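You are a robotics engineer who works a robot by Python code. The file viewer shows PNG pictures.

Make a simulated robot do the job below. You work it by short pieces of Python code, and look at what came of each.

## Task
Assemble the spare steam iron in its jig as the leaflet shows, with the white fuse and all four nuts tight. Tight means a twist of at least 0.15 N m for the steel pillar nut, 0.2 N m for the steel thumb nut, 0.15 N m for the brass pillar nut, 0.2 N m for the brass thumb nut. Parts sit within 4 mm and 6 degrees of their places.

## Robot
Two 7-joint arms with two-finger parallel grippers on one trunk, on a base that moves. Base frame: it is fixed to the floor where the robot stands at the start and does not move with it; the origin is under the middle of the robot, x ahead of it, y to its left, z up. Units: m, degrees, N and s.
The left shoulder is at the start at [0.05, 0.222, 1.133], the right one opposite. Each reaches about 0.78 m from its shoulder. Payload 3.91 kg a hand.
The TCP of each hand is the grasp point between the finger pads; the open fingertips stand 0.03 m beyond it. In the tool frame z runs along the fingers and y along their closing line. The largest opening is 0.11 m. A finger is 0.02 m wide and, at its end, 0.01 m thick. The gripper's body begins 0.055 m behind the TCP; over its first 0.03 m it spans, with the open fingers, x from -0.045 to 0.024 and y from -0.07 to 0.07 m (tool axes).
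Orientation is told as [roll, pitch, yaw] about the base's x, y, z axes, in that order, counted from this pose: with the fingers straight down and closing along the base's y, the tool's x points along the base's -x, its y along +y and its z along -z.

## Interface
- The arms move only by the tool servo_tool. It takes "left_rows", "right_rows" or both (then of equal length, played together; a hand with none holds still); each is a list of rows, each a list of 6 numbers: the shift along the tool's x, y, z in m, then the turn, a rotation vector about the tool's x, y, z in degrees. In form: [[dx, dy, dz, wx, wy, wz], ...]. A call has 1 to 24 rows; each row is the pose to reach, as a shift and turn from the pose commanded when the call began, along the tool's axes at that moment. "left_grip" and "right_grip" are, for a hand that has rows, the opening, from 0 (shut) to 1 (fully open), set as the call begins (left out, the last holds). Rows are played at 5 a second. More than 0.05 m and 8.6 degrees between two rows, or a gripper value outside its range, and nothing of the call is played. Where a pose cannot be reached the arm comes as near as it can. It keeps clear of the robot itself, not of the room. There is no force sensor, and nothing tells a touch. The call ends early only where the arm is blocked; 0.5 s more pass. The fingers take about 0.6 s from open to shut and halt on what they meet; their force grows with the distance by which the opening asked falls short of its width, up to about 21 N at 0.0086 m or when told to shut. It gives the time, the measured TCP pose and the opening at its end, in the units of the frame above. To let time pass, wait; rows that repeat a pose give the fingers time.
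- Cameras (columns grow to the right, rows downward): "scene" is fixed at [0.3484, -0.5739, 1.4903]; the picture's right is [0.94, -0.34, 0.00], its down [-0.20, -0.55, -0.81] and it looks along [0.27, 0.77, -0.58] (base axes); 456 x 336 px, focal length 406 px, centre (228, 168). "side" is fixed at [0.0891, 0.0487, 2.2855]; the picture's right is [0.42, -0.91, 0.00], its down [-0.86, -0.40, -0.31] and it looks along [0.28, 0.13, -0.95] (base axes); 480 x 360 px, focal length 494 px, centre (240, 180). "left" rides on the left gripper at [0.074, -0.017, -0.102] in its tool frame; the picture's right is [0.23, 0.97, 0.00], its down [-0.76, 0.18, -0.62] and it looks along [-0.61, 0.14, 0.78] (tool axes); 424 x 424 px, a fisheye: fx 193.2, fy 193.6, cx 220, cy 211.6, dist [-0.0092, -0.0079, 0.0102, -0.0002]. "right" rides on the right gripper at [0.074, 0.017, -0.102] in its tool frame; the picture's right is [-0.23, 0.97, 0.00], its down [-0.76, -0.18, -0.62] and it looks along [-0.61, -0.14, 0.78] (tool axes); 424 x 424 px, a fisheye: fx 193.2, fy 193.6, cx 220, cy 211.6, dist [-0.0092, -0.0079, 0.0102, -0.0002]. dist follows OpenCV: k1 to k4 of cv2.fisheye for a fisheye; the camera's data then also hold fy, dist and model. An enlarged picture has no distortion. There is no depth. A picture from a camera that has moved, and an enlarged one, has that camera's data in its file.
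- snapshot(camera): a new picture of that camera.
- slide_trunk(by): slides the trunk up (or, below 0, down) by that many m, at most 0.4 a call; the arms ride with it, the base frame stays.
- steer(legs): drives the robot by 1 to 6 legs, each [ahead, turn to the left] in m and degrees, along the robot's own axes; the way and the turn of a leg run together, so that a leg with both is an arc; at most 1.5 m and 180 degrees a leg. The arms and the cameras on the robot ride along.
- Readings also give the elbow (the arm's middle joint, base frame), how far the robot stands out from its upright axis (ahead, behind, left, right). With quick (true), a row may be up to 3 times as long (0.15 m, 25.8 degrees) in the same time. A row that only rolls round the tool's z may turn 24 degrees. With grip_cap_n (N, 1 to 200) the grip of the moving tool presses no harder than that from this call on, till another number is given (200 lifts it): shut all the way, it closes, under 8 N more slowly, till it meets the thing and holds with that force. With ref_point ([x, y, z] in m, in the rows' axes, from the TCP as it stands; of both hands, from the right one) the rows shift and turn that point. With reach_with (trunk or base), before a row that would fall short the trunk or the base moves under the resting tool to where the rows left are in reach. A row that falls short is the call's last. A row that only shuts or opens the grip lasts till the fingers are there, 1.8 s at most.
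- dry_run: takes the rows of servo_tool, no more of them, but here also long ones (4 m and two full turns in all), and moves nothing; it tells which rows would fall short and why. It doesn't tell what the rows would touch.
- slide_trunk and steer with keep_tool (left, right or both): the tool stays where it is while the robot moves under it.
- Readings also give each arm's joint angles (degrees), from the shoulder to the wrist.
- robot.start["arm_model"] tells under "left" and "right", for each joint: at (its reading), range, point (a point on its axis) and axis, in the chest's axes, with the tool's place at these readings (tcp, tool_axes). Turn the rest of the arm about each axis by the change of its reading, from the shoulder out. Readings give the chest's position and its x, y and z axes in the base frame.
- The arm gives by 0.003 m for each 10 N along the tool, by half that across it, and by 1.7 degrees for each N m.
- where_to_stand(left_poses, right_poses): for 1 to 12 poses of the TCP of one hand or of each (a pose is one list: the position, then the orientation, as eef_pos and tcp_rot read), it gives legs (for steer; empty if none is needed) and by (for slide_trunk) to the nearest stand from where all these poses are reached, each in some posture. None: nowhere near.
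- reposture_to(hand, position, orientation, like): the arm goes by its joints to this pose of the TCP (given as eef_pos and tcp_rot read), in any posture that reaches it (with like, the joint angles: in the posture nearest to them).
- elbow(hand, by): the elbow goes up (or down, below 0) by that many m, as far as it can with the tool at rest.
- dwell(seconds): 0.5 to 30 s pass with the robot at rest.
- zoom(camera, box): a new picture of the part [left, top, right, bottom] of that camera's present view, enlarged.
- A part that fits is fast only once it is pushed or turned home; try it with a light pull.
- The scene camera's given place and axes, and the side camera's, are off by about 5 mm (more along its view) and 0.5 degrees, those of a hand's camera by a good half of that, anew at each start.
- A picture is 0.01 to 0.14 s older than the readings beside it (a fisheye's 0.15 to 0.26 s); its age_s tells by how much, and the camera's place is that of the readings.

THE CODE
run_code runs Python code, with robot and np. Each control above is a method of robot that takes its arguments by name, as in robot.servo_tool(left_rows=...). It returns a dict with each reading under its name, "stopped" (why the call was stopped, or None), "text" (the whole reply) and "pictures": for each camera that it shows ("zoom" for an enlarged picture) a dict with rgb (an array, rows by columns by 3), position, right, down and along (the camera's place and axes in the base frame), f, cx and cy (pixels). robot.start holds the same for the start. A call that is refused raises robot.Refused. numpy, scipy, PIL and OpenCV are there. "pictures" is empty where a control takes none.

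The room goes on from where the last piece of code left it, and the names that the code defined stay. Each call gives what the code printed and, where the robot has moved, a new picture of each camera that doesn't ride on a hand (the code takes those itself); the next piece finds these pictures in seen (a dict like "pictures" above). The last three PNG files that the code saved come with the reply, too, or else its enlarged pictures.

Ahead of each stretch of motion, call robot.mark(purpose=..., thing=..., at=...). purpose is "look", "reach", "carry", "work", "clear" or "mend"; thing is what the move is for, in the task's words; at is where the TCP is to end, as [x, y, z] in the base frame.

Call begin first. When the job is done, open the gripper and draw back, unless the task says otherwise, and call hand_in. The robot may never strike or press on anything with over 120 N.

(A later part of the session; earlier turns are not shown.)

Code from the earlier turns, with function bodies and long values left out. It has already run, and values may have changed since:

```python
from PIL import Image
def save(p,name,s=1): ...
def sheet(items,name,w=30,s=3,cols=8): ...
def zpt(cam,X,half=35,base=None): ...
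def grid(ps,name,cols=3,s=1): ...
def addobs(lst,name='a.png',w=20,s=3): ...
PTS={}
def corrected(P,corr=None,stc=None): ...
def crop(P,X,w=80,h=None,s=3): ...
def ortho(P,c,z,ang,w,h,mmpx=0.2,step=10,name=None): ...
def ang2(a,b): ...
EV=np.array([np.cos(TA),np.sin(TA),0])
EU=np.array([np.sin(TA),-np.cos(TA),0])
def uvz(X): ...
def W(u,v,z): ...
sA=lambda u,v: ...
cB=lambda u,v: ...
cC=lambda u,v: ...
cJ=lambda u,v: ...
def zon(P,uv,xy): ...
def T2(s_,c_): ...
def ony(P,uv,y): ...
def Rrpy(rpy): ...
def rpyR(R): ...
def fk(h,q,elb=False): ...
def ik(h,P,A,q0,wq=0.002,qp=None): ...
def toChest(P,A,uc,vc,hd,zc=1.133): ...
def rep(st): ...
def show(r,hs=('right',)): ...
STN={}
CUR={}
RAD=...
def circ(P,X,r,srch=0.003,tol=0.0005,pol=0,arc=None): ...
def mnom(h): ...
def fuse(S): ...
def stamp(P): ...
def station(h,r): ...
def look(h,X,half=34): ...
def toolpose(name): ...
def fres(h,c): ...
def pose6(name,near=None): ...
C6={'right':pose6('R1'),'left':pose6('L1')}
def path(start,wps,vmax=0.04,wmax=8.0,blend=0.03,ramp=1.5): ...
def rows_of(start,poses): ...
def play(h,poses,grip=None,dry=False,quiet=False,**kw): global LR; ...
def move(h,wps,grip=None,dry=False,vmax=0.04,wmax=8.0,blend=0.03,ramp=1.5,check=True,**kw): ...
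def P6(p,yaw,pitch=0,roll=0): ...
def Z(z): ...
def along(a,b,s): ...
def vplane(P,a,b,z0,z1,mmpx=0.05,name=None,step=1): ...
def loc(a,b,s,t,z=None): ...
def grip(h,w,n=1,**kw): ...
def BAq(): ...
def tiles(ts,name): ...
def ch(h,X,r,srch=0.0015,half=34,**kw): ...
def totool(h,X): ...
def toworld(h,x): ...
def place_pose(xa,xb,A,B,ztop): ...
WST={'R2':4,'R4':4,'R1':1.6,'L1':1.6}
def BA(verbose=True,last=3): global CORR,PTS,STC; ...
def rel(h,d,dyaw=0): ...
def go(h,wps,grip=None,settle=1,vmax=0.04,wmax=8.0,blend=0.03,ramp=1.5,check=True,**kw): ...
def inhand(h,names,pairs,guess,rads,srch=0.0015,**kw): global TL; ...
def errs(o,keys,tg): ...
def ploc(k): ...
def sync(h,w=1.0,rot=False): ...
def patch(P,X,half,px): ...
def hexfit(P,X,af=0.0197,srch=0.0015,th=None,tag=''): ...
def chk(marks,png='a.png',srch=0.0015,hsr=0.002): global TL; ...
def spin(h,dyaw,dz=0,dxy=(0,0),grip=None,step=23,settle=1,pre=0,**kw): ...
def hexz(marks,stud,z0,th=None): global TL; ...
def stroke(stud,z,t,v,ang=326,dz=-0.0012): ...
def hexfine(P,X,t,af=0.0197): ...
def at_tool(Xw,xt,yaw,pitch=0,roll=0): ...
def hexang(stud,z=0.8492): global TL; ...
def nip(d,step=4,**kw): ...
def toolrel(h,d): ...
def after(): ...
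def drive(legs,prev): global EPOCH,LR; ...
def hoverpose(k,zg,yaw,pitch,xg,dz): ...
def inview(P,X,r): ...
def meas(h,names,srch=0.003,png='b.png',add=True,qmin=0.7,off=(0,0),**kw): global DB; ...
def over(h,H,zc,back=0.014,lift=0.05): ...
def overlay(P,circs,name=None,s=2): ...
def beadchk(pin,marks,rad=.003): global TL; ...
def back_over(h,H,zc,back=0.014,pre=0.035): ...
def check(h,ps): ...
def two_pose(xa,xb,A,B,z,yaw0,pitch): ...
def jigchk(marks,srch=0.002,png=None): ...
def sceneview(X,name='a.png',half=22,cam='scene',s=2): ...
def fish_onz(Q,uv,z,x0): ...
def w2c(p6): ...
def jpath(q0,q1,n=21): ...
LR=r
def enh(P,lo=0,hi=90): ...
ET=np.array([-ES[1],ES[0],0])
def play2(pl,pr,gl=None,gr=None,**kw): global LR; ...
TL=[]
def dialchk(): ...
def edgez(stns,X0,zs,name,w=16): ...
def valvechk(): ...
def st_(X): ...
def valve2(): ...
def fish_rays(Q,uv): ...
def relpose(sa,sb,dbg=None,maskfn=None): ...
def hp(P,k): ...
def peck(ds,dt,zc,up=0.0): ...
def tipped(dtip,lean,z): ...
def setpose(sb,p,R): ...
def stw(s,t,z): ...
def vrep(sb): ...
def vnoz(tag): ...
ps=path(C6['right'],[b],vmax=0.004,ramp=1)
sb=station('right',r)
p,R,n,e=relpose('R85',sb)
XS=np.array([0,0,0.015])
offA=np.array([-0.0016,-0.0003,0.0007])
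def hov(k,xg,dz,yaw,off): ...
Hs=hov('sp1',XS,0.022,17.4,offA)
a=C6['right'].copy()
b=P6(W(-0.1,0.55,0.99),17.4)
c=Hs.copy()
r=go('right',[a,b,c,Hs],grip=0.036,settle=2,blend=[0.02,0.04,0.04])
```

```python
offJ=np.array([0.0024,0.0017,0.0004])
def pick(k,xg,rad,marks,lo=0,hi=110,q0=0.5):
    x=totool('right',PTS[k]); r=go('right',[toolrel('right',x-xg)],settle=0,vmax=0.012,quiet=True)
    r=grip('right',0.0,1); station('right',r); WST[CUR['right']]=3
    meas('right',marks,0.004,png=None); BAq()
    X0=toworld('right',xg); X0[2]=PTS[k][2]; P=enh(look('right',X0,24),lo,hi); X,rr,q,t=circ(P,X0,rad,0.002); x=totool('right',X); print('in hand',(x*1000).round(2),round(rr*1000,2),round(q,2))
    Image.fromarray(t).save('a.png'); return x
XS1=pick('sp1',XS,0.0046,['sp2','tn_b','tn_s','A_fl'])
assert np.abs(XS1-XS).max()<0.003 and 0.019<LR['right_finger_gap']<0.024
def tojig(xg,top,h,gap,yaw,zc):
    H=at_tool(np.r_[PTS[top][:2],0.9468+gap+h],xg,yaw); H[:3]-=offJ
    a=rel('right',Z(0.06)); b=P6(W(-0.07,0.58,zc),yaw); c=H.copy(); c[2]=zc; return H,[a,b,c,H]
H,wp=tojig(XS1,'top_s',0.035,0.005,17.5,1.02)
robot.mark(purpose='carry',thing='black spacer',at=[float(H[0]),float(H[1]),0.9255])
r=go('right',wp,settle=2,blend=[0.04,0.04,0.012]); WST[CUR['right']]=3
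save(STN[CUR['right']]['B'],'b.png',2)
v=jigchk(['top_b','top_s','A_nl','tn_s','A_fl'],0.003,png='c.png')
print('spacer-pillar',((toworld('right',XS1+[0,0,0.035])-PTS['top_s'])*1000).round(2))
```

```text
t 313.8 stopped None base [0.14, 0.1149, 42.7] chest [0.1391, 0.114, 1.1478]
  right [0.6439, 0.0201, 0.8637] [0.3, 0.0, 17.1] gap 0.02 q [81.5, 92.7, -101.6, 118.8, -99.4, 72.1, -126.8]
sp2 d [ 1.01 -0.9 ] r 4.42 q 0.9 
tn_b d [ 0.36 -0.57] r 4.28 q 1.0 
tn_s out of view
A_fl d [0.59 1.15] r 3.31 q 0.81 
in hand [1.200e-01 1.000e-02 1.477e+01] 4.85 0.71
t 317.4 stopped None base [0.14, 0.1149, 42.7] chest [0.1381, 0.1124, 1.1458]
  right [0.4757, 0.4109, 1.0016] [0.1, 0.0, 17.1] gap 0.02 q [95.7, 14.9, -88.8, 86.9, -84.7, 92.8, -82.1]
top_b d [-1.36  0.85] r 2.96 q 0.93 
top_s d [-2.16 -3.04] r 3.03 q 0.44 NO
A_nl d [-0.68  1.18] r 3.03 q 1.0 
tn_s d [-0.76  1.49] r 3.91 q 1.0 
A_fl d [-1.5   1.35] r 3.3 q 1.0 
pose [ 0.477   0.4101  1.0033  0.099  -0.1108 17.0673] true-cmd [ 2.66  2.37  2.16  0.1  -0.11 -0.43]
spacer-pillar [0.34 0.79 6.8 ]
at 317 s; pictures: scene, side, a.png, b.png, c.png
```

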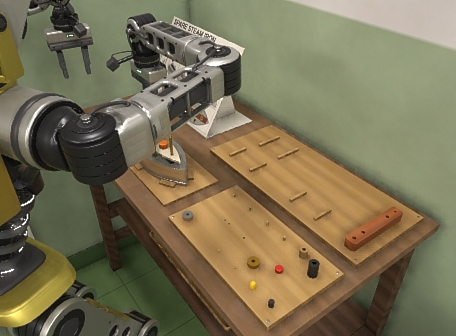

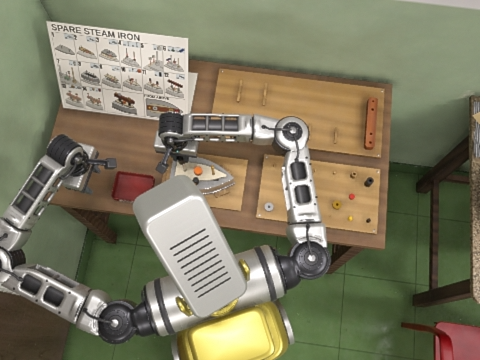

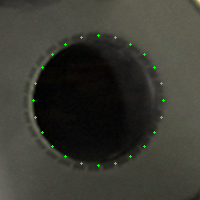

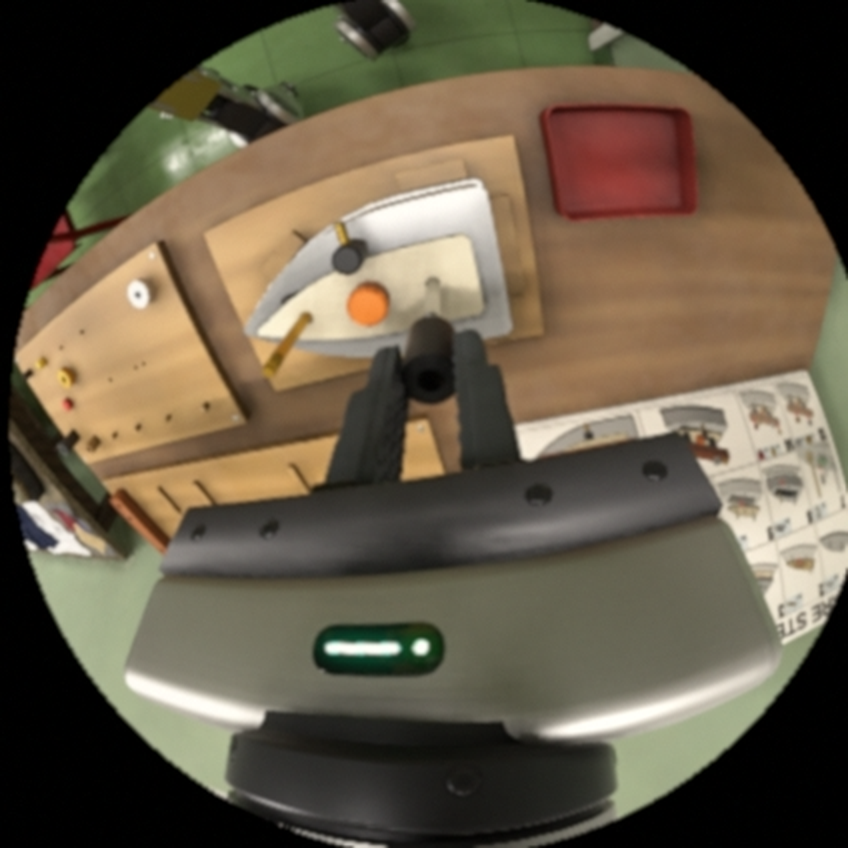

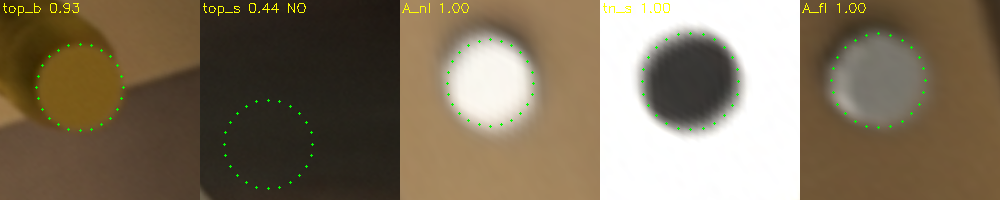

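```python
PTS['dl']=stw(-0.0028,0.0003,0.8917); RAD['dl']=0.0109; PTS['vt']=stw(-0.003,-0.0331,0.9027); RAD['vt']=0.0073
meas('right',['dl','vt'],0.002,png='c.png',qmin=0.6)
def pilchk(xs,top,h=0.035,rs=0.0105,name='a.png'):
    X=toworld('right',xs+[0,0,h]); T=PTS[top]
    P=enh(look('right',T-Z(0.02),34),0,170)
    overlay(P,[(X,rs,(0,255,0)),(toworld('right',xs),rs-0.0005,(0,255,0)),(np.r_[T[:2],0.8755],0.004,(255,0,0)),(np.r_[T[:2],0.91],0.004,(255,0,0))],name,2)
    print('spacer-pillar',((X-T)*1000).round(2),st_(X),st_(T)); return X-T
e=pilchk(XS1,'top_s')
Pz=sceneview(PTS['top_s'],'b.png',14)
```

```text
dl d [0.2 0. ] r 10.89 q 0.68 
vt d [0.38 0.35] r 7.64 q 0.5 NO
spacer-pillar [0.34 0.79 6.8 ] [-4.4090e+01  7.6000e-01  9.5356e+02] [-4.3430e+01  2.0000e-01  9.4676e+02]
at 317 s; pictures: c.png, a.png, b.png
```

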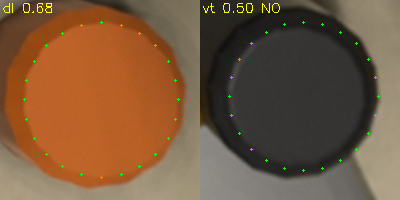

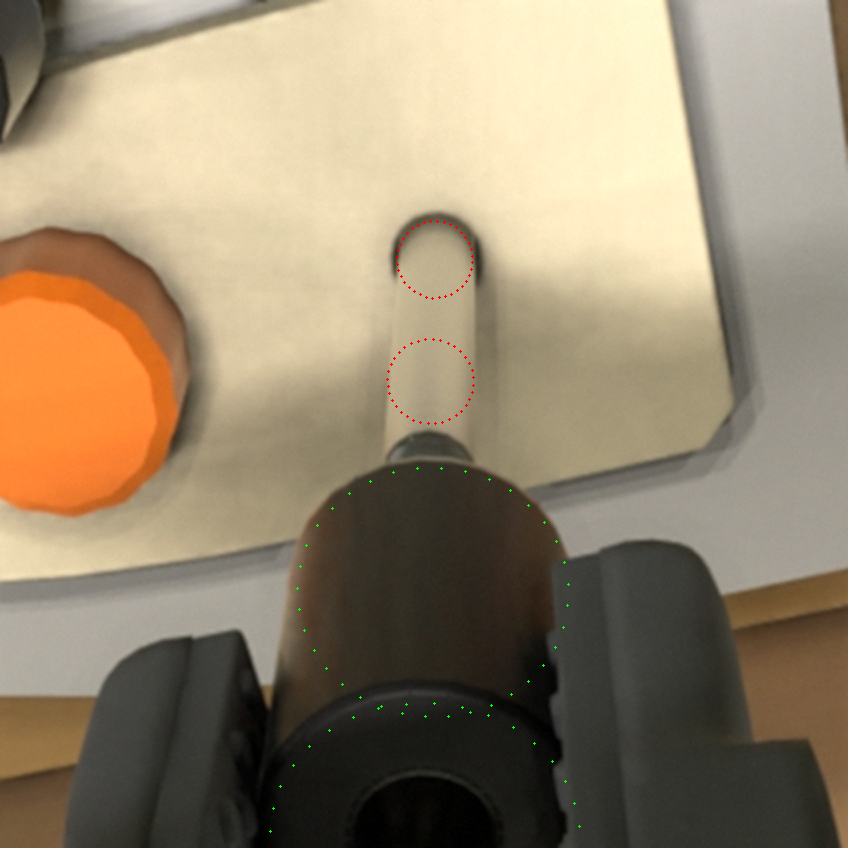

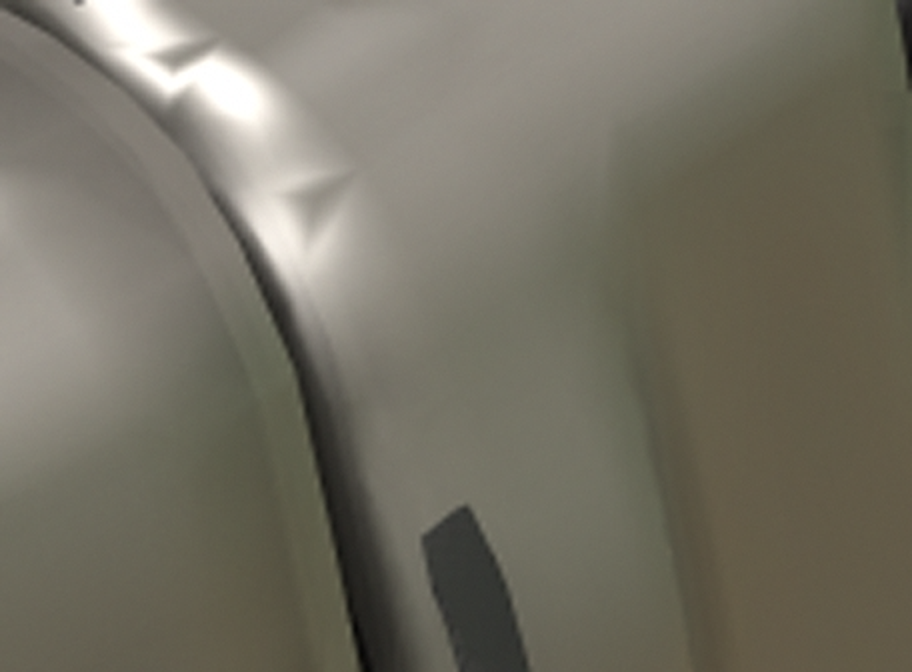

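```python
def slide(e,zend,first=0.014,v1=0.005,v2=0.014):
    d=np.r_[-e[:2],0]; a=rel('right',d+Z(-0.003)); b=rel('right',d+Z(-first)); T=rel('right',d); T[2]=zend
    ps=np.vstack([path(C6['right'],[a,b],vmax=v1,blend=0.001,ramp=0),path(b,[T],vmax=v2,ramp=1.2)]); ps=np.vstack([ps,ps[-1:]])
    r=play('right',ps); station('right',r); WST[CUR['right']]=3; return r
r=slide(e,0.8755+0.035+XS1[2]-0.0005)
v=jigchk(['dl','A_nl','tn_s','top_s'],0.003,png='c.png',)
X0=toworld('right',XS1); P=enh(look('right',X0,34),0,170); overlay(P,[(X0,0.0105,(0,255,0)),(np.r_[X0[:2],0.8755],0.011,(255,0,0))],'a.png',2); print(st_(X0))
```

```text
t 319.6 stopped None base [0.14, 0.1149, 42.7] chest [0.1381, 0.1124, 1.1458]
  right [0.477, 0.4095, 0.9274] [0.1, 0.0, 17.1] gap 0.0197 q [88.5, 15.1, -93.7, 87.5, -91.4, 85.8, -81.8]
dl d [0.89 0.42] r 11.06 q 0.43 NO
A_nl d [1.03 0.63] r 3.02 q 1.0 
tn_s d [0.98 0.98] r 3.68 q 1.0 NO
top_s d [0.32 0.75] r 2.98 q 0.88 
pose [ 0.4766  0.409   0.9268  0.0984 -0.0742 17.1625] true-cmd [ 2.64  2.02  2.08  0.1  -0.07 -0.34]
[-4.3050e+01 -1.0000e-02  9.1208e+02]
at 320 s; pictures: scene, side, c.png, a.png
```

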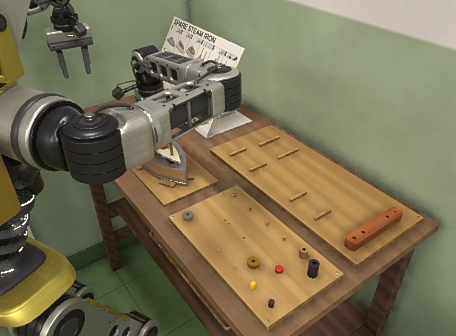

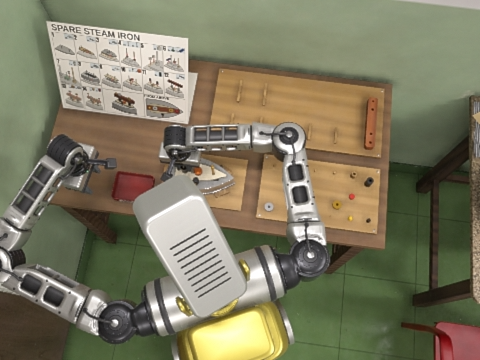

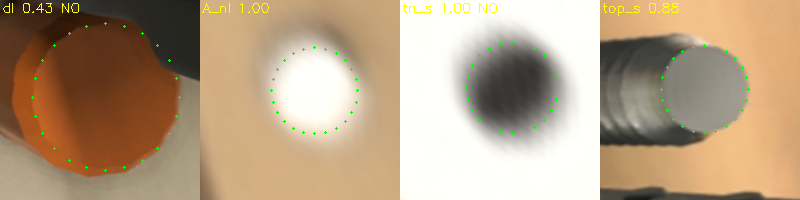

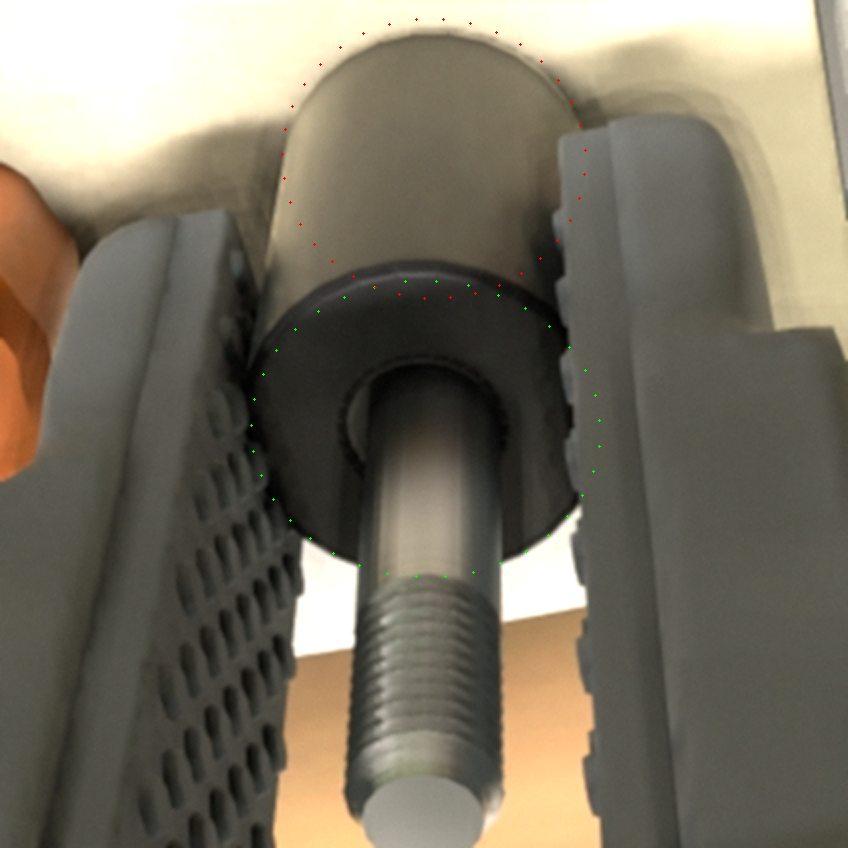

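```python
robot.mark(purpose='clear',thing='black spacer',at=[float(x) for x in rel('right',Z(0.07))[:3]])
r=play('right',[rel('right',Z(-0.0005))],grip=0.032,quiet=True)
Hs=hov('sp2',XS,0.022,17.4,offA)
a=C6['right'].copy(); a[2]=1.0; b=P6(W(-0.08,0.585,1.0),17.4); c=Hs.copy(); c[2]=0.95; c[:3]-=EU*0.015
robot.mark(purpose='reach',thing='black spacer',at=[float(x) for x in PTS['sp2']+Z(0.015)])
r=go('right',[a,b,c,Hs],settle=2,blend=[0.015,0.04,0.04])
WST[CUR['right']]=3
v=jigchk(['sp2','tn_b','A_nr','A_fr'],0.004,png='a.png'); print((totool('right',PTS['sp2'])*1000).round(2))
sceneview(stw(-0.015,-0.01,0.89),'b.png',18); save(STN[CUR['right']]['B'],'c.png',2)
```

```text
t 324.9 stopped None base [0.14, 0.1149, 42.7] chest [0.1389, 0.1129, 1.1433]
  right [0.6942, -0.1125, 0.8848] [0.1, 0.0, 17.1] gap 0.0319 q [87.4, 108.5, -101.2, 105.5, -92.8, 76.5, -157.1]
sp2 d [1.2  1.47] r 4.62 q 0.78 
tn_b d [-0.12  2.01] r 4.16 q 1.0 
A_nr d [-0.03  0.78] r 3.27 q 1.0 
A_fr d [1.51 1.36] r 3.28 q 0.86 
pose [ 0.6943 -0.1145  0.8833  0.0677 -0.1278 17.1313] true-cmd [-2.11 -0.56 -1.23  0.07 -0.13 -0.27]
[-0.5   0.09 35.04]
at 325 s; pictures: scene, side, a.png, b.png, c.png
```

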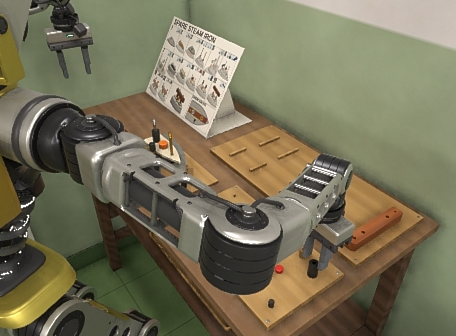

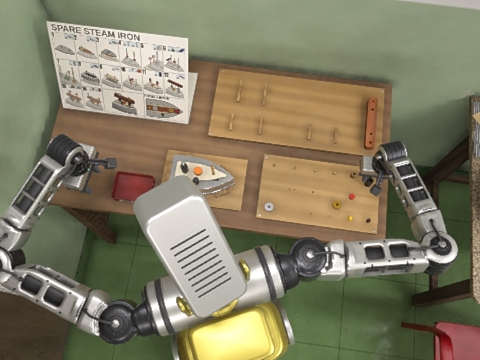

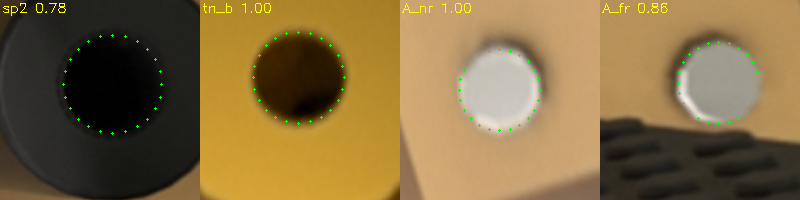

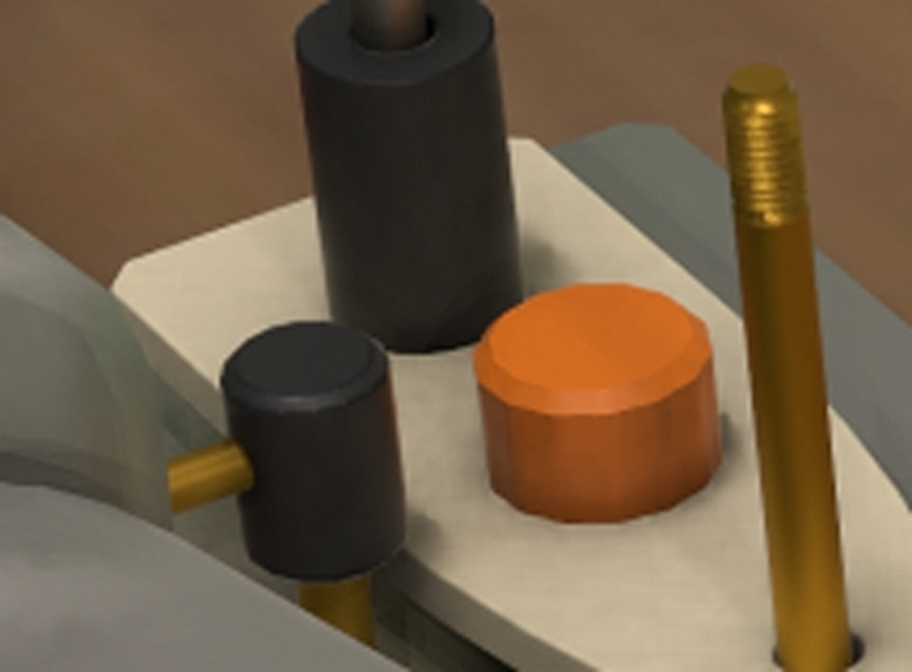

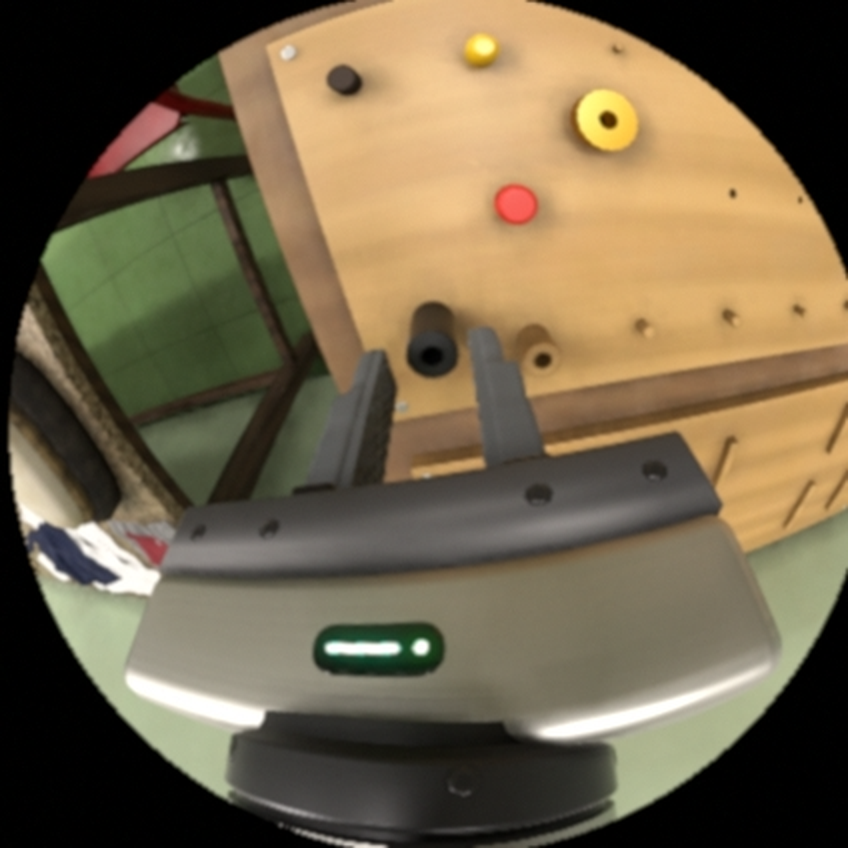

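```python
XS2=pick('sp2',XS,0.0047,['tn_b','A_nr'])
assert np.abs(XS2-XS).max()<0.003 and 0.019<LR['right_finger_gap']<0.024
offJ=np.array([0.0023,0.0016,0.0012])
H,wp=tojig(XS2,'top_b',0.035,0.005,17.4,1.015); wp[1]=P6(W(-0.05,0.585,1.015),17.4)
robot.mark(purpose='carry',thing='black spacer',at=[float(H[0]),float(H[1]),0.9255])
r=go('right',wp,settle=2,blend=[0.04,0.04,0.01]); WST[CUR['right']]=3
v=jigchk(['top_s','dl','A_nl','tn_s','A_fl'],0.003,png='c.png')
e=pilchk(XS2,'top_b',rs=0.011,name='b.png')
```

```text
t 326.6 stopped None base [0.14, 0.1149, 42.7] chest [0.1388, 0.1131, 1.1437]
  right [0.6944, -0.1145, 0.8646] [0.1, 0.0, 17.1] gap 0.0211 q [85.8, 107.3, -104.0, 104.4, -93.3, 72.0, -156.9]
tn_b d [ 0.13 -0.28] r 4.17 q 1.0 
A_nr d [0.34 0.  ] r 3.22 q 1.0 
in hand [-0.1  -0.06 16.67] 4.59 0.62
t 330.3 stopped None base [0.14, 0.1149, 42.7] chest [0.1399, 0.1142, 1.1436]
  right [0.501, 0.3267, 1.0018] [0.1, 0.0, 17.1] gap 0.0211 q [95.1, 31.6, -86.9, 105.6, -84.4, 94.3, -80.0]
top_s d [-1.02 -0.05] r 2.96 q 0.81 
dl d [-0.69  0.14] r 10.83 q 0.88 
A_nl d [-0.4   0.58] r 3.08 q 1.0 
tn_s d [-0.52  0.78] r 4.08 q 1.0 
A_fl d [-1.08  0.79] r 3.27 q 1.0 
pose [ 0.502   0.3259  1.0022  0.0972 -0.0794 17.0775] true-cmd [ 2.12  1.16 -0.03  0.1  -0.08 -0.32]
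spacer-pillar [-0.13 -0.33  3.77] [ 4.3820e+01 -9.0000e-02  9.5057e+02] [4.3540e+01 1.3000e-01 9.4681e+02]
at 330 s; pictures: scene, side, a.png, c.png, b.png
```

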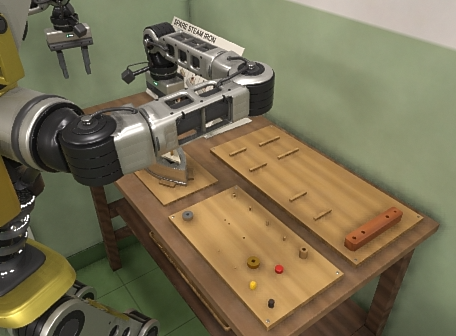

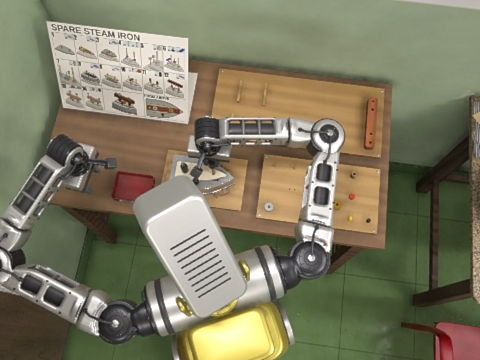

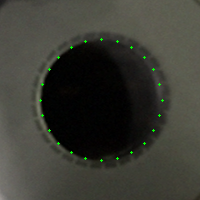

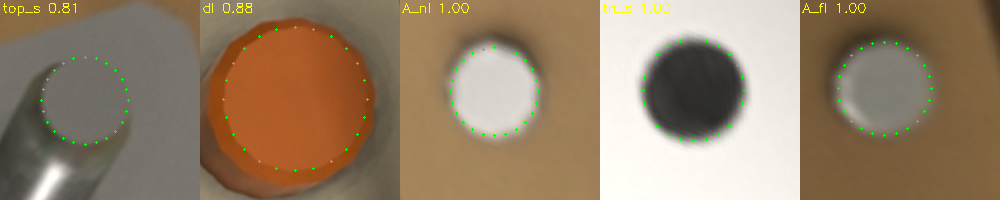

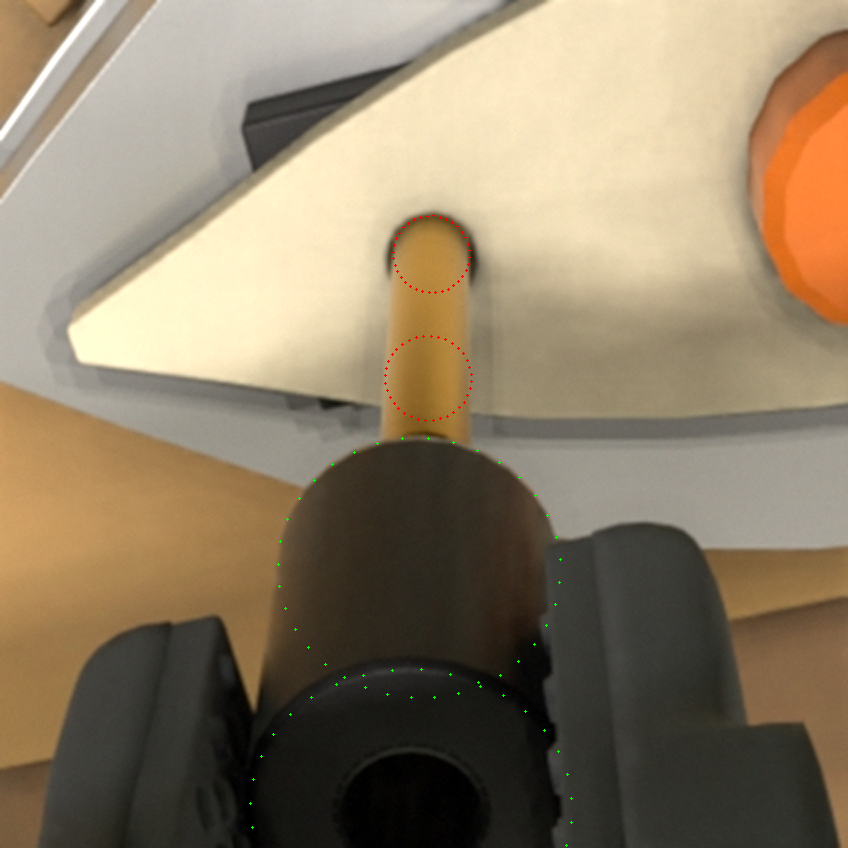

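```python
r=slide(e,0.8755+0.035+XS2[2]-0.0008)
v=jigchk(['top_b','A_nl','tn_s','top_s'],0.003,png=None)
X0=toworld('right',XS2); P=enh(look('right',X0,34),0,170); overlay(P,[(X0,0.0105,(0,255,0)),(np.r_[X0[:2],0.8755],0.011,(255,0,0))],'a.png',2); print(st_(X0))
```

```text
t 332.4 stopped None base [0.14, 0.1149, 42.7] chest [0.1397, 0.1133, 1.1454]
  right [0.5021, 0.325, 0.9276] [0.1, 0.0, 17.1] gap 0.0211 q [87.6, 31.8, -92.2, 105.9, -93.0, 87.1, -80.0]
top_b d [-1.61 -0.94] r 2.92 q 0.89 
A_nl d [-0.31  0.34] r 3.05 q 1.0 
tn_s d [-0.55  0.66] r 4.06 q 1.0 
top_s d [-1.32 -1.85] r 2.95 q 0.97 
pose [ 5.02500e-01  3.26500e-01  9.28800e-01  1.69000e-02 -3.03000e-02
  1.70741e+01] true-cmd [ 2.53  1.45  2.38  0.02 -0.03 -0.33]
[4.3470e+01 5.4000e-01 9.1208e+02]
at 332 s; pictures: scene, side, a.png
```

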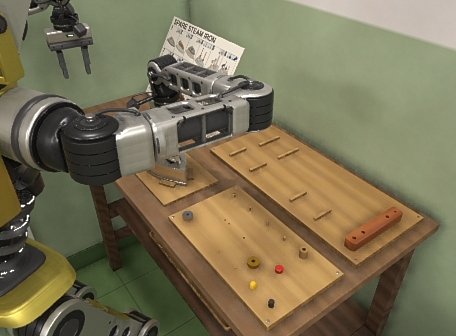

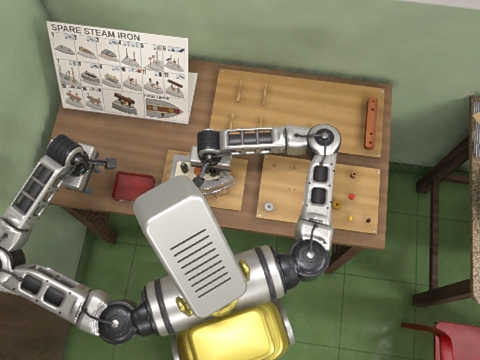

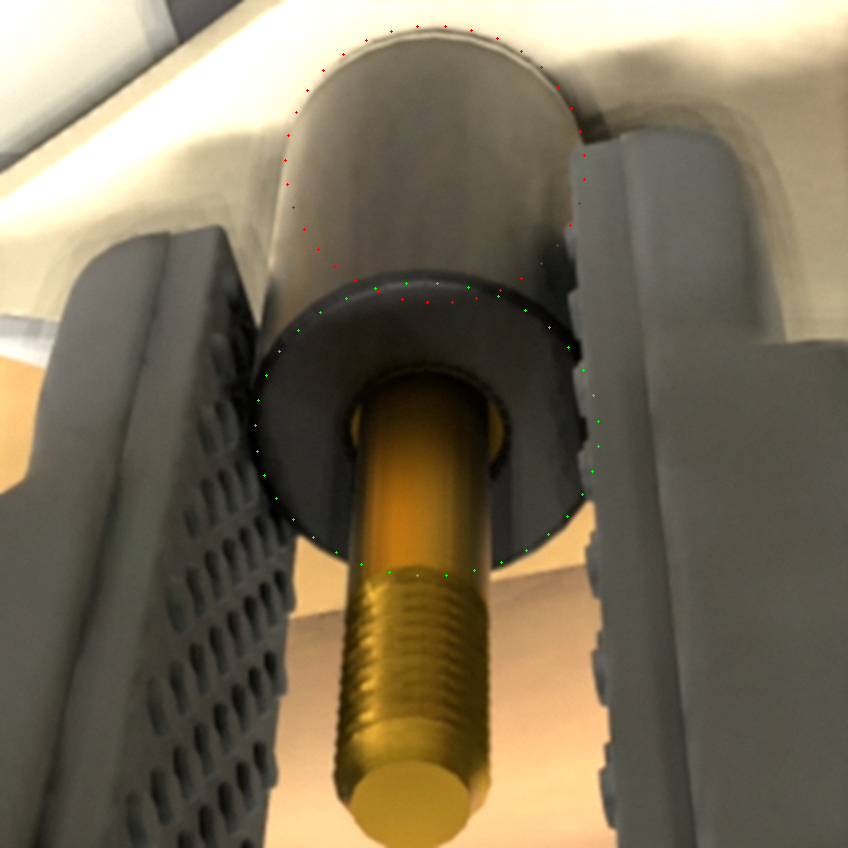

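```python
robot.mark(purpose='clear',thing='black spacer',at=[float(x) for x in rel('right',Z(0.07))[:3]])
yh=ang2(PTS['g2'],PTS['g3']); print(yh)
XH=np.array([0.0515,0,0.016])
Hs=at_tool(PTS['g2']+Z(0.022),XH,yh+0.4); Hs[:3]-=[-0.0015,-0.0015,0]
a=C6['right'].copy(); a[2]=1.0; b=P6(W(-0.08,0.63,1.0),-10); c=Hs.copy(); c[2]=0.93; c[:3]-=EU*0.015+EV*0.01; c[5]+=6
ps=path(C6['right'],[a,b,c,Hs],blend=[0.015,0.04,0.04]); check('right',ps)
r=play('right',[rel('right',Z(0.001))],grip=0.046,quiet=True)
robot.mark(purpose='reach',thing='handle',at=[float(x) for x in Hs[:3]-Z(0.022)])
r=go('right',[a,b,c,Hs],settle=2,blend=[0.015,0.04,0.04]); WST[CUR['right']]=3
v=jigchk(['g1','g2','g3','g4','B_fr'],0.004,png='a.png'); print({k:(totool('right',PTS[k])*1000).round(2) for k in['g1','g2','g3','g4']})
save(STN[CUR['right']]['B'],'b.png',2)
```

```text
-163.29342343875308
t 339.5 stopped None base [0.14, 0.1149, 42.7] chest [0.1386, 0.1135, 1.1511]
  right [0.8827, -0.0526, 0.8744] [-0.1, 0.1, -163.4] gap 0.0459 q [76.1, 65.7, -87.4, 40.3, -85.9, 79.1, 0.2]
g1 d [-0.31  0.29] r 3.31 q 1.0 
g2 d [-0.36  0.14] r 4.52 q 1.0 
g3 d [-0.28  0.01] r 4.49 q 1.0 
g4 d [-0.15  0.02] r 4.47 q 1.0 
B_fr d [-0.08  0.07] r 3.29 q 0.79 
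pose [ 8.829000e-01 -5.270000e-02  8.749000e-01 -8.380000e-02  1.400000e-03
 -1.634375e+02] true-cmd [-1.33 -1.45 -0.16 -0.08  0.   -0.54]
{'g1': array([81.37, -0.58, 37.83]), 'g2': array([51.26, -0.45, 37.82]), 'g3': array([-35.81,  -0.2 ,  37.82]), 'g4': array([-65.8 ,  -0.14,  37.84])}
at 340 s; pictures: scene, side, a.png, b.png
```

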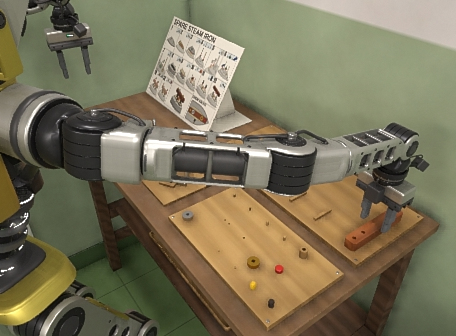

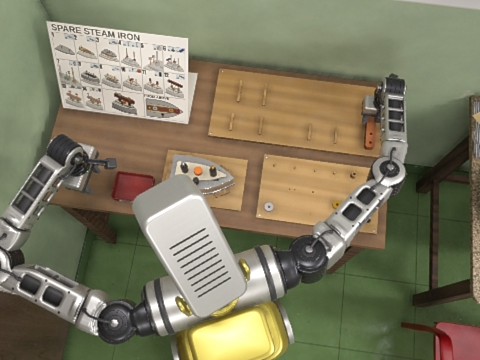

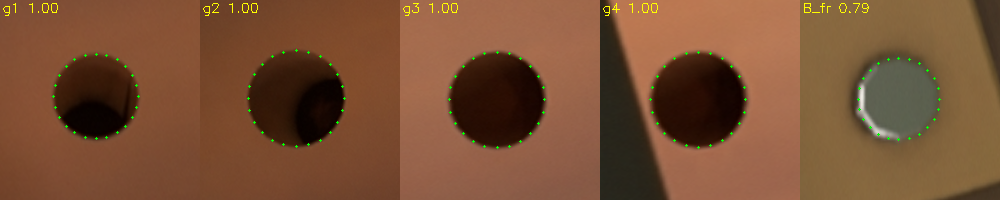

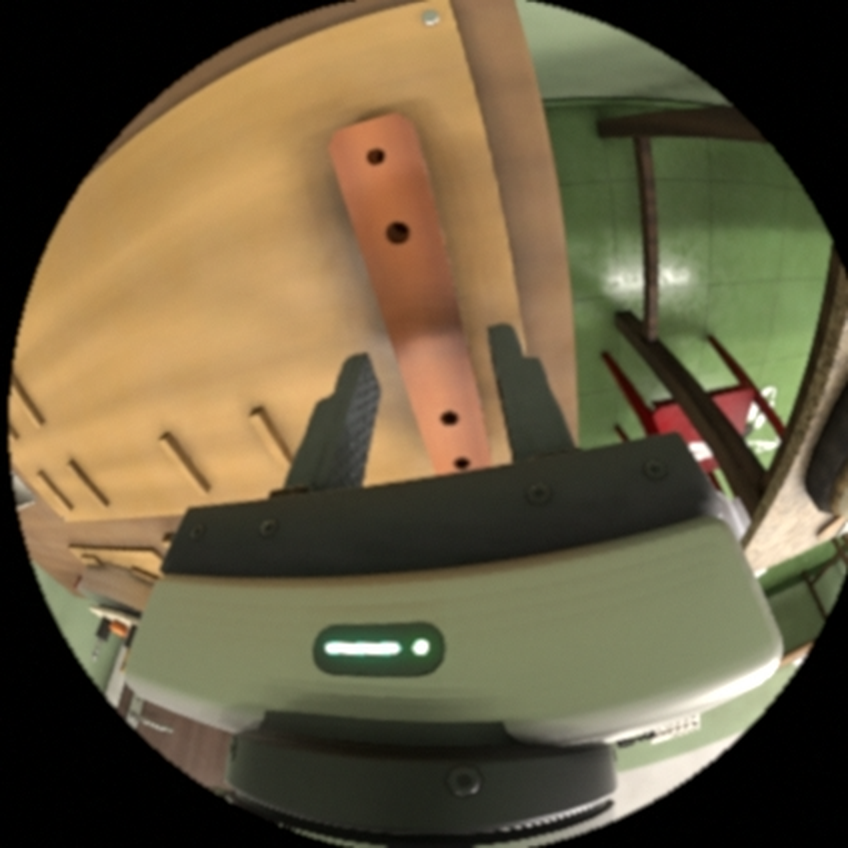

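```python
r=go('right',[toolrel('right',[0,-0.0003,0.0218])],settle=0,vmax=0.012,quiet=True)
r=grip('right',0.0,1); station('right',r); WST[CUR['right']]=3
meas('right',['B_fr'],0.004,png=None); RAD['g1']=0.0033
G0={'g1':np.array([0.0814,0,0.016]),'g2':np.array([0.0513,0,0.016]),'g3':np.array([-0.0358,0,0.016])}
o=inhand('right',['g1','g2','g3'],('g2','g3',0.08695),G0,RAD,0.002); tiles(TL,'a.png')
XG={k:totool('right',o[k]) for k in o}; print({k:(v*1000).round(2) for k,v in XG.items()})
assert 0.028<r['right_finger_gap']<0.033 and all(np.abs(XG[k]-G0[k]).max()<0.003 for k in XG)
Hj=two_pose(XG['g2'],XG['g3'],PTS['top_s'],PTS['top_b'],0.9765,-73,0); Hj[:3]-=[0.0020,0.0015,0.0005]; Hj[5]+=0.5; print(Hj)
a=rel('right',Z(0.06)); b=P6(W(0.05,0.68,1.01),-105); c=Hj.copy(); c[2]=1.012
robot.mark(purpose='carry',thing='handle',at=[float(Hj[0]),float(Hj[1]),0.951])
r=go('right',[a,b,c,Hj],settle=2,blend=[0.04,0.1,0.012]); WST[CUR['right']]=3
save(STN[CUR['right']]['B'],'b.png',2)
RAD['vt']=0.0075
v=jigchk(['B_nl','vt','B_fl'],0.003,png='c.png')
```

```text
t 341.5 stopped None base [0.14, 0.1149, 42.7] chest [0.1386, 0.1136, 1.1511]
  right [0.8829, -0.0532, 0.8546] [0.0, 0.1, -163.3] gap 0.0292 q [73.2, 64.2, -87.3, 37.9, -84.6, 76.5, -1.0]
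B_fr out of view
  circ [ 0.96072 -0.02999  0.8381 ] d [ 0.05 -0.03] r 3.29 q 1.0
  circ [ 0.93225 -0.0386   0.83806] d [0.41 0.01] r 4.48 q 1.0
  circ [ 0.84965 -0.06352  0.83797] d [1.24 0.13] r 4.45 q 1.0
scale 1.0078
{'g1': array([81.51, -0.11, 16.94]), 'g2': array([ 5.153e+01, -5.000e-02,  1.694e+01]), 'g3': array([-35.42,   0.07,  16.94])}
[  0.48976614   0.35862477   0.99293844   0.           0.
 -72.43611546]
t 345.7 stopped None base [0.14, 0.1149, 42.7] chest [0.1393, 0.1137, 1.1562]
  right [0.4906, 0.3593, 0.9933] [0.2, -0.1, -73.0] gap 0.0292 q [87.0, 24.3, -80.8, 98.8, -91.8, 98.3, 9.9]
B_nl d [-1.63 -0.88] r 3.17 q 0.99 
vt d [-2.08  0.38] r 7.52 q 0.43 NO
B_fl d [-2.38 -0.87] r 3.34 q 1.0 
pose [  0.4925   0.3599   0.9941   0.2501  -0.1041 -72.9094] true-cmd [ 2.69  1.25  1.2   0.25 -0.1  -0.47]
at 346 s; pictures: scene, side, a.png, b.png, c.png
```

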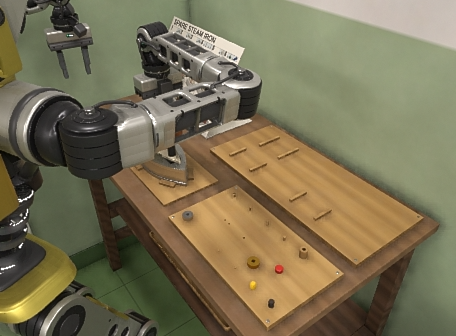

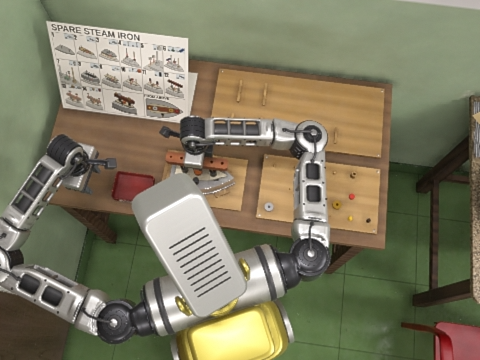

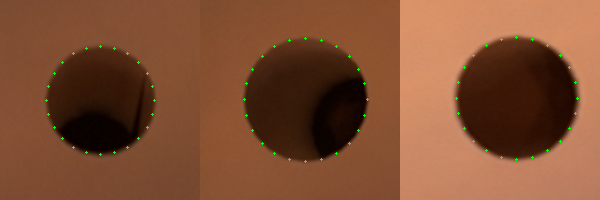

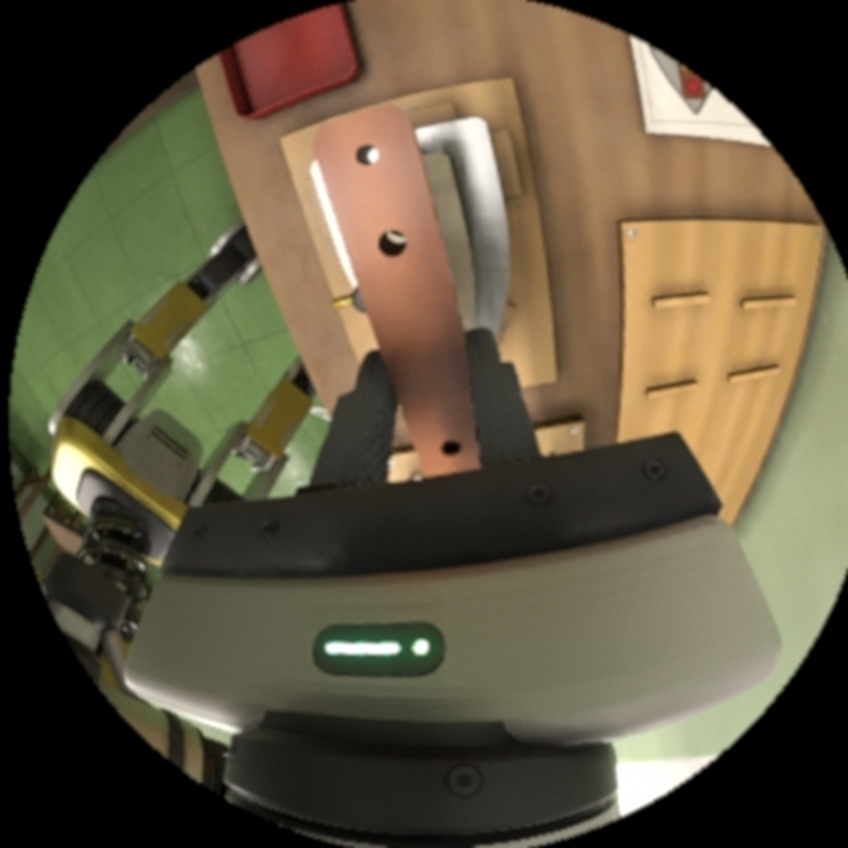

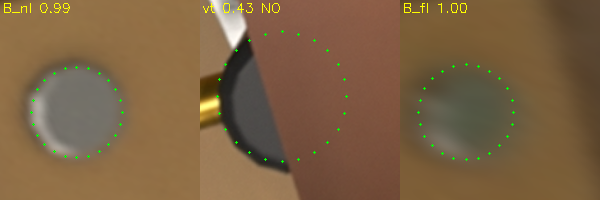

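```python
v=jigchk(['A_fl'],0.003,png=None)
o=inhand('right',['g1','g2','g3'],('g2','g3',0.08695),XG,RAD,0.001); print({k:(totool('right',v)*1000).round(2) for k,v in o.items()})
e,dy=errs(o,['g2','g3'],['top_s','top_b']); print(st_(o['g2']),st_(o['g3']))
cr=loc('st_r','st_f',-0.066,0,0.8755)
Pc=look('right',cr+ET*0.01,34); ortho(Pc,cr,0.8755,17.2,70,30,0.08,5,'b.png')
P=look('right',o['g2'],14); overlay(enh(P,0,150),[(o['g2'],0.0045,(0,255,0)),(o['g2']-Z(0.024),0.0045,(0,255,255)),(PTS['top_s'],0.003,(255,0,0))],'a.png',2)
Pz=sceneview(stw(0,0,0.97),None,26,cam='side'); overlay(Pz,[(o[k],0.0045,(0,255,0)) for k in o],'c.png',2)
```

```text
A_fl d [0.   0.26] r 3.23 q 1.0 
pose [  0.4924   0.3599   0.9943   0.245   -0.1112 -72.913 ] true-cmd [ 2.61  1.26  1.37  0.25 -0.11 -0.48]
  circ [0.4685  0.43775 0.97721] d [ 0.1 -0. ] r 3.35 q 0.97
  circ [0.47726 0.40916 0.97727] d [0.   0.04] r 4.51 q 0.97
  circ [0.50294 0.32604 0.97744] d [ 0.01 -0.  ] r 4.48 q 1.0
scale 0.9995
{'g1': array([81.47, -0.  , 16.87]), 'g2': array([ 5.158e+01, -3.000e-02,  1.687e+01]), 'g3': array([-35.37,   0.1 ,  16.88])}
err [ 0.69 -0.19 30.65] yaw 0.02
[-4.3020e+01  7.7000e-01  9.7734e+02] [4.393e+01 7.300e-01 9.775e+02]
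at 346 s; pictures: b.png, a.png, c.png
```

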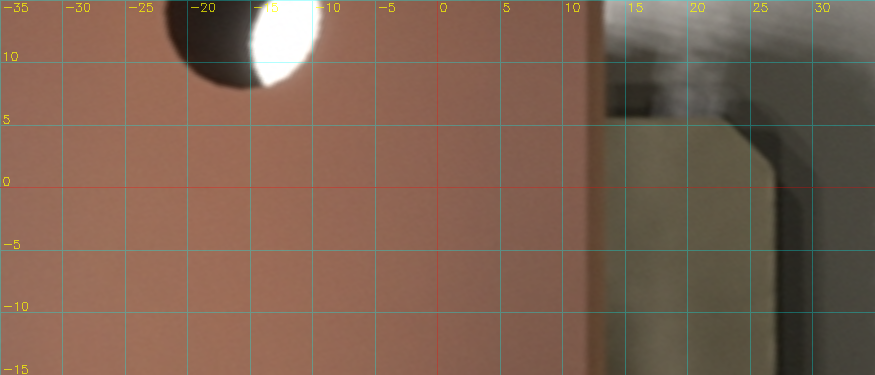

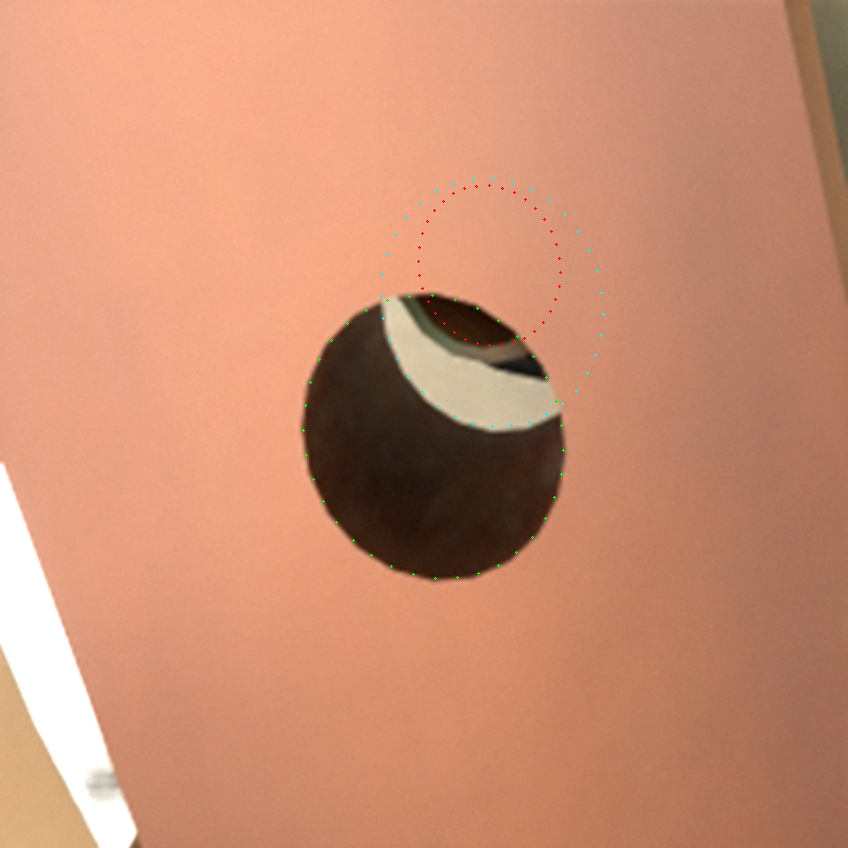

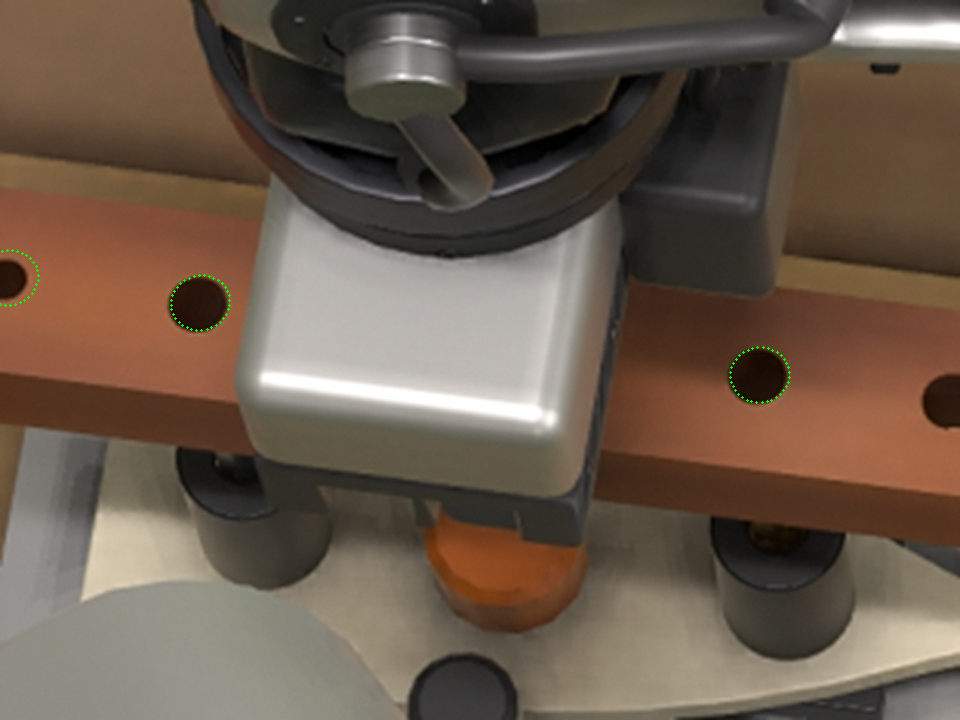

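```python
r=slide(e*0.85,0.9503,first=0.016,v2=0.01)
v=jigchk(['B_nl','A_fl','top_s'],0.003,png=None)
print({k:st_(toworld('right',x)) for k,x in XG.items()})
save(STN[CUR['right']]['B'],'b.png',2)
P=look('right',toworld('right',XG['g2']),24); overlay(P,[(toworld('right',XG['g2']),0.0045,(0,255,0)),(PTS['top_s'],0.003,(255,0,0))],'a.png',2)
sceneview(stw(0.043,0,0.91),'c.png',16)
```

```text
t 347.5 stopped None base [0.14, 0.1149, 42.7] chest [0.1392, 0.1134, 1.1563]
  right [0.4917, 0.3601, 0.9528] [0.2, -0.1, -73.0] gap 0.0292 q [82.8, 24.6, -83.7, 99.1, -96.1, 94.4, 9.8]
B_nl d [-0.12  0.31] r 3.18 q 0.9 
A_fl d [ 2.72 -0.8 ] r 3.24 q 0.6 NO
top_s d [-0.19  0.14] r 3.01 q 1.0 
pose [  0.4915   0.3599   0.9526   0.1995  -0.1017 -72.961 ] true-cmd [ 2.28  1.06  2.32  0.2  -0.1  -0.52]
{'g1': array([-7.3180e+01, -9.0000e-02,  9.3553e+02]), 'g2': array([-4.3210e+01, -1.1000e-01,  9.3559e+02]), 'g3': array([ 4.3740e+01, -2.1000e-01,  9.3574e+02])}
at 348 s; pictures: scene, side, b.png, a.png, c.png
```

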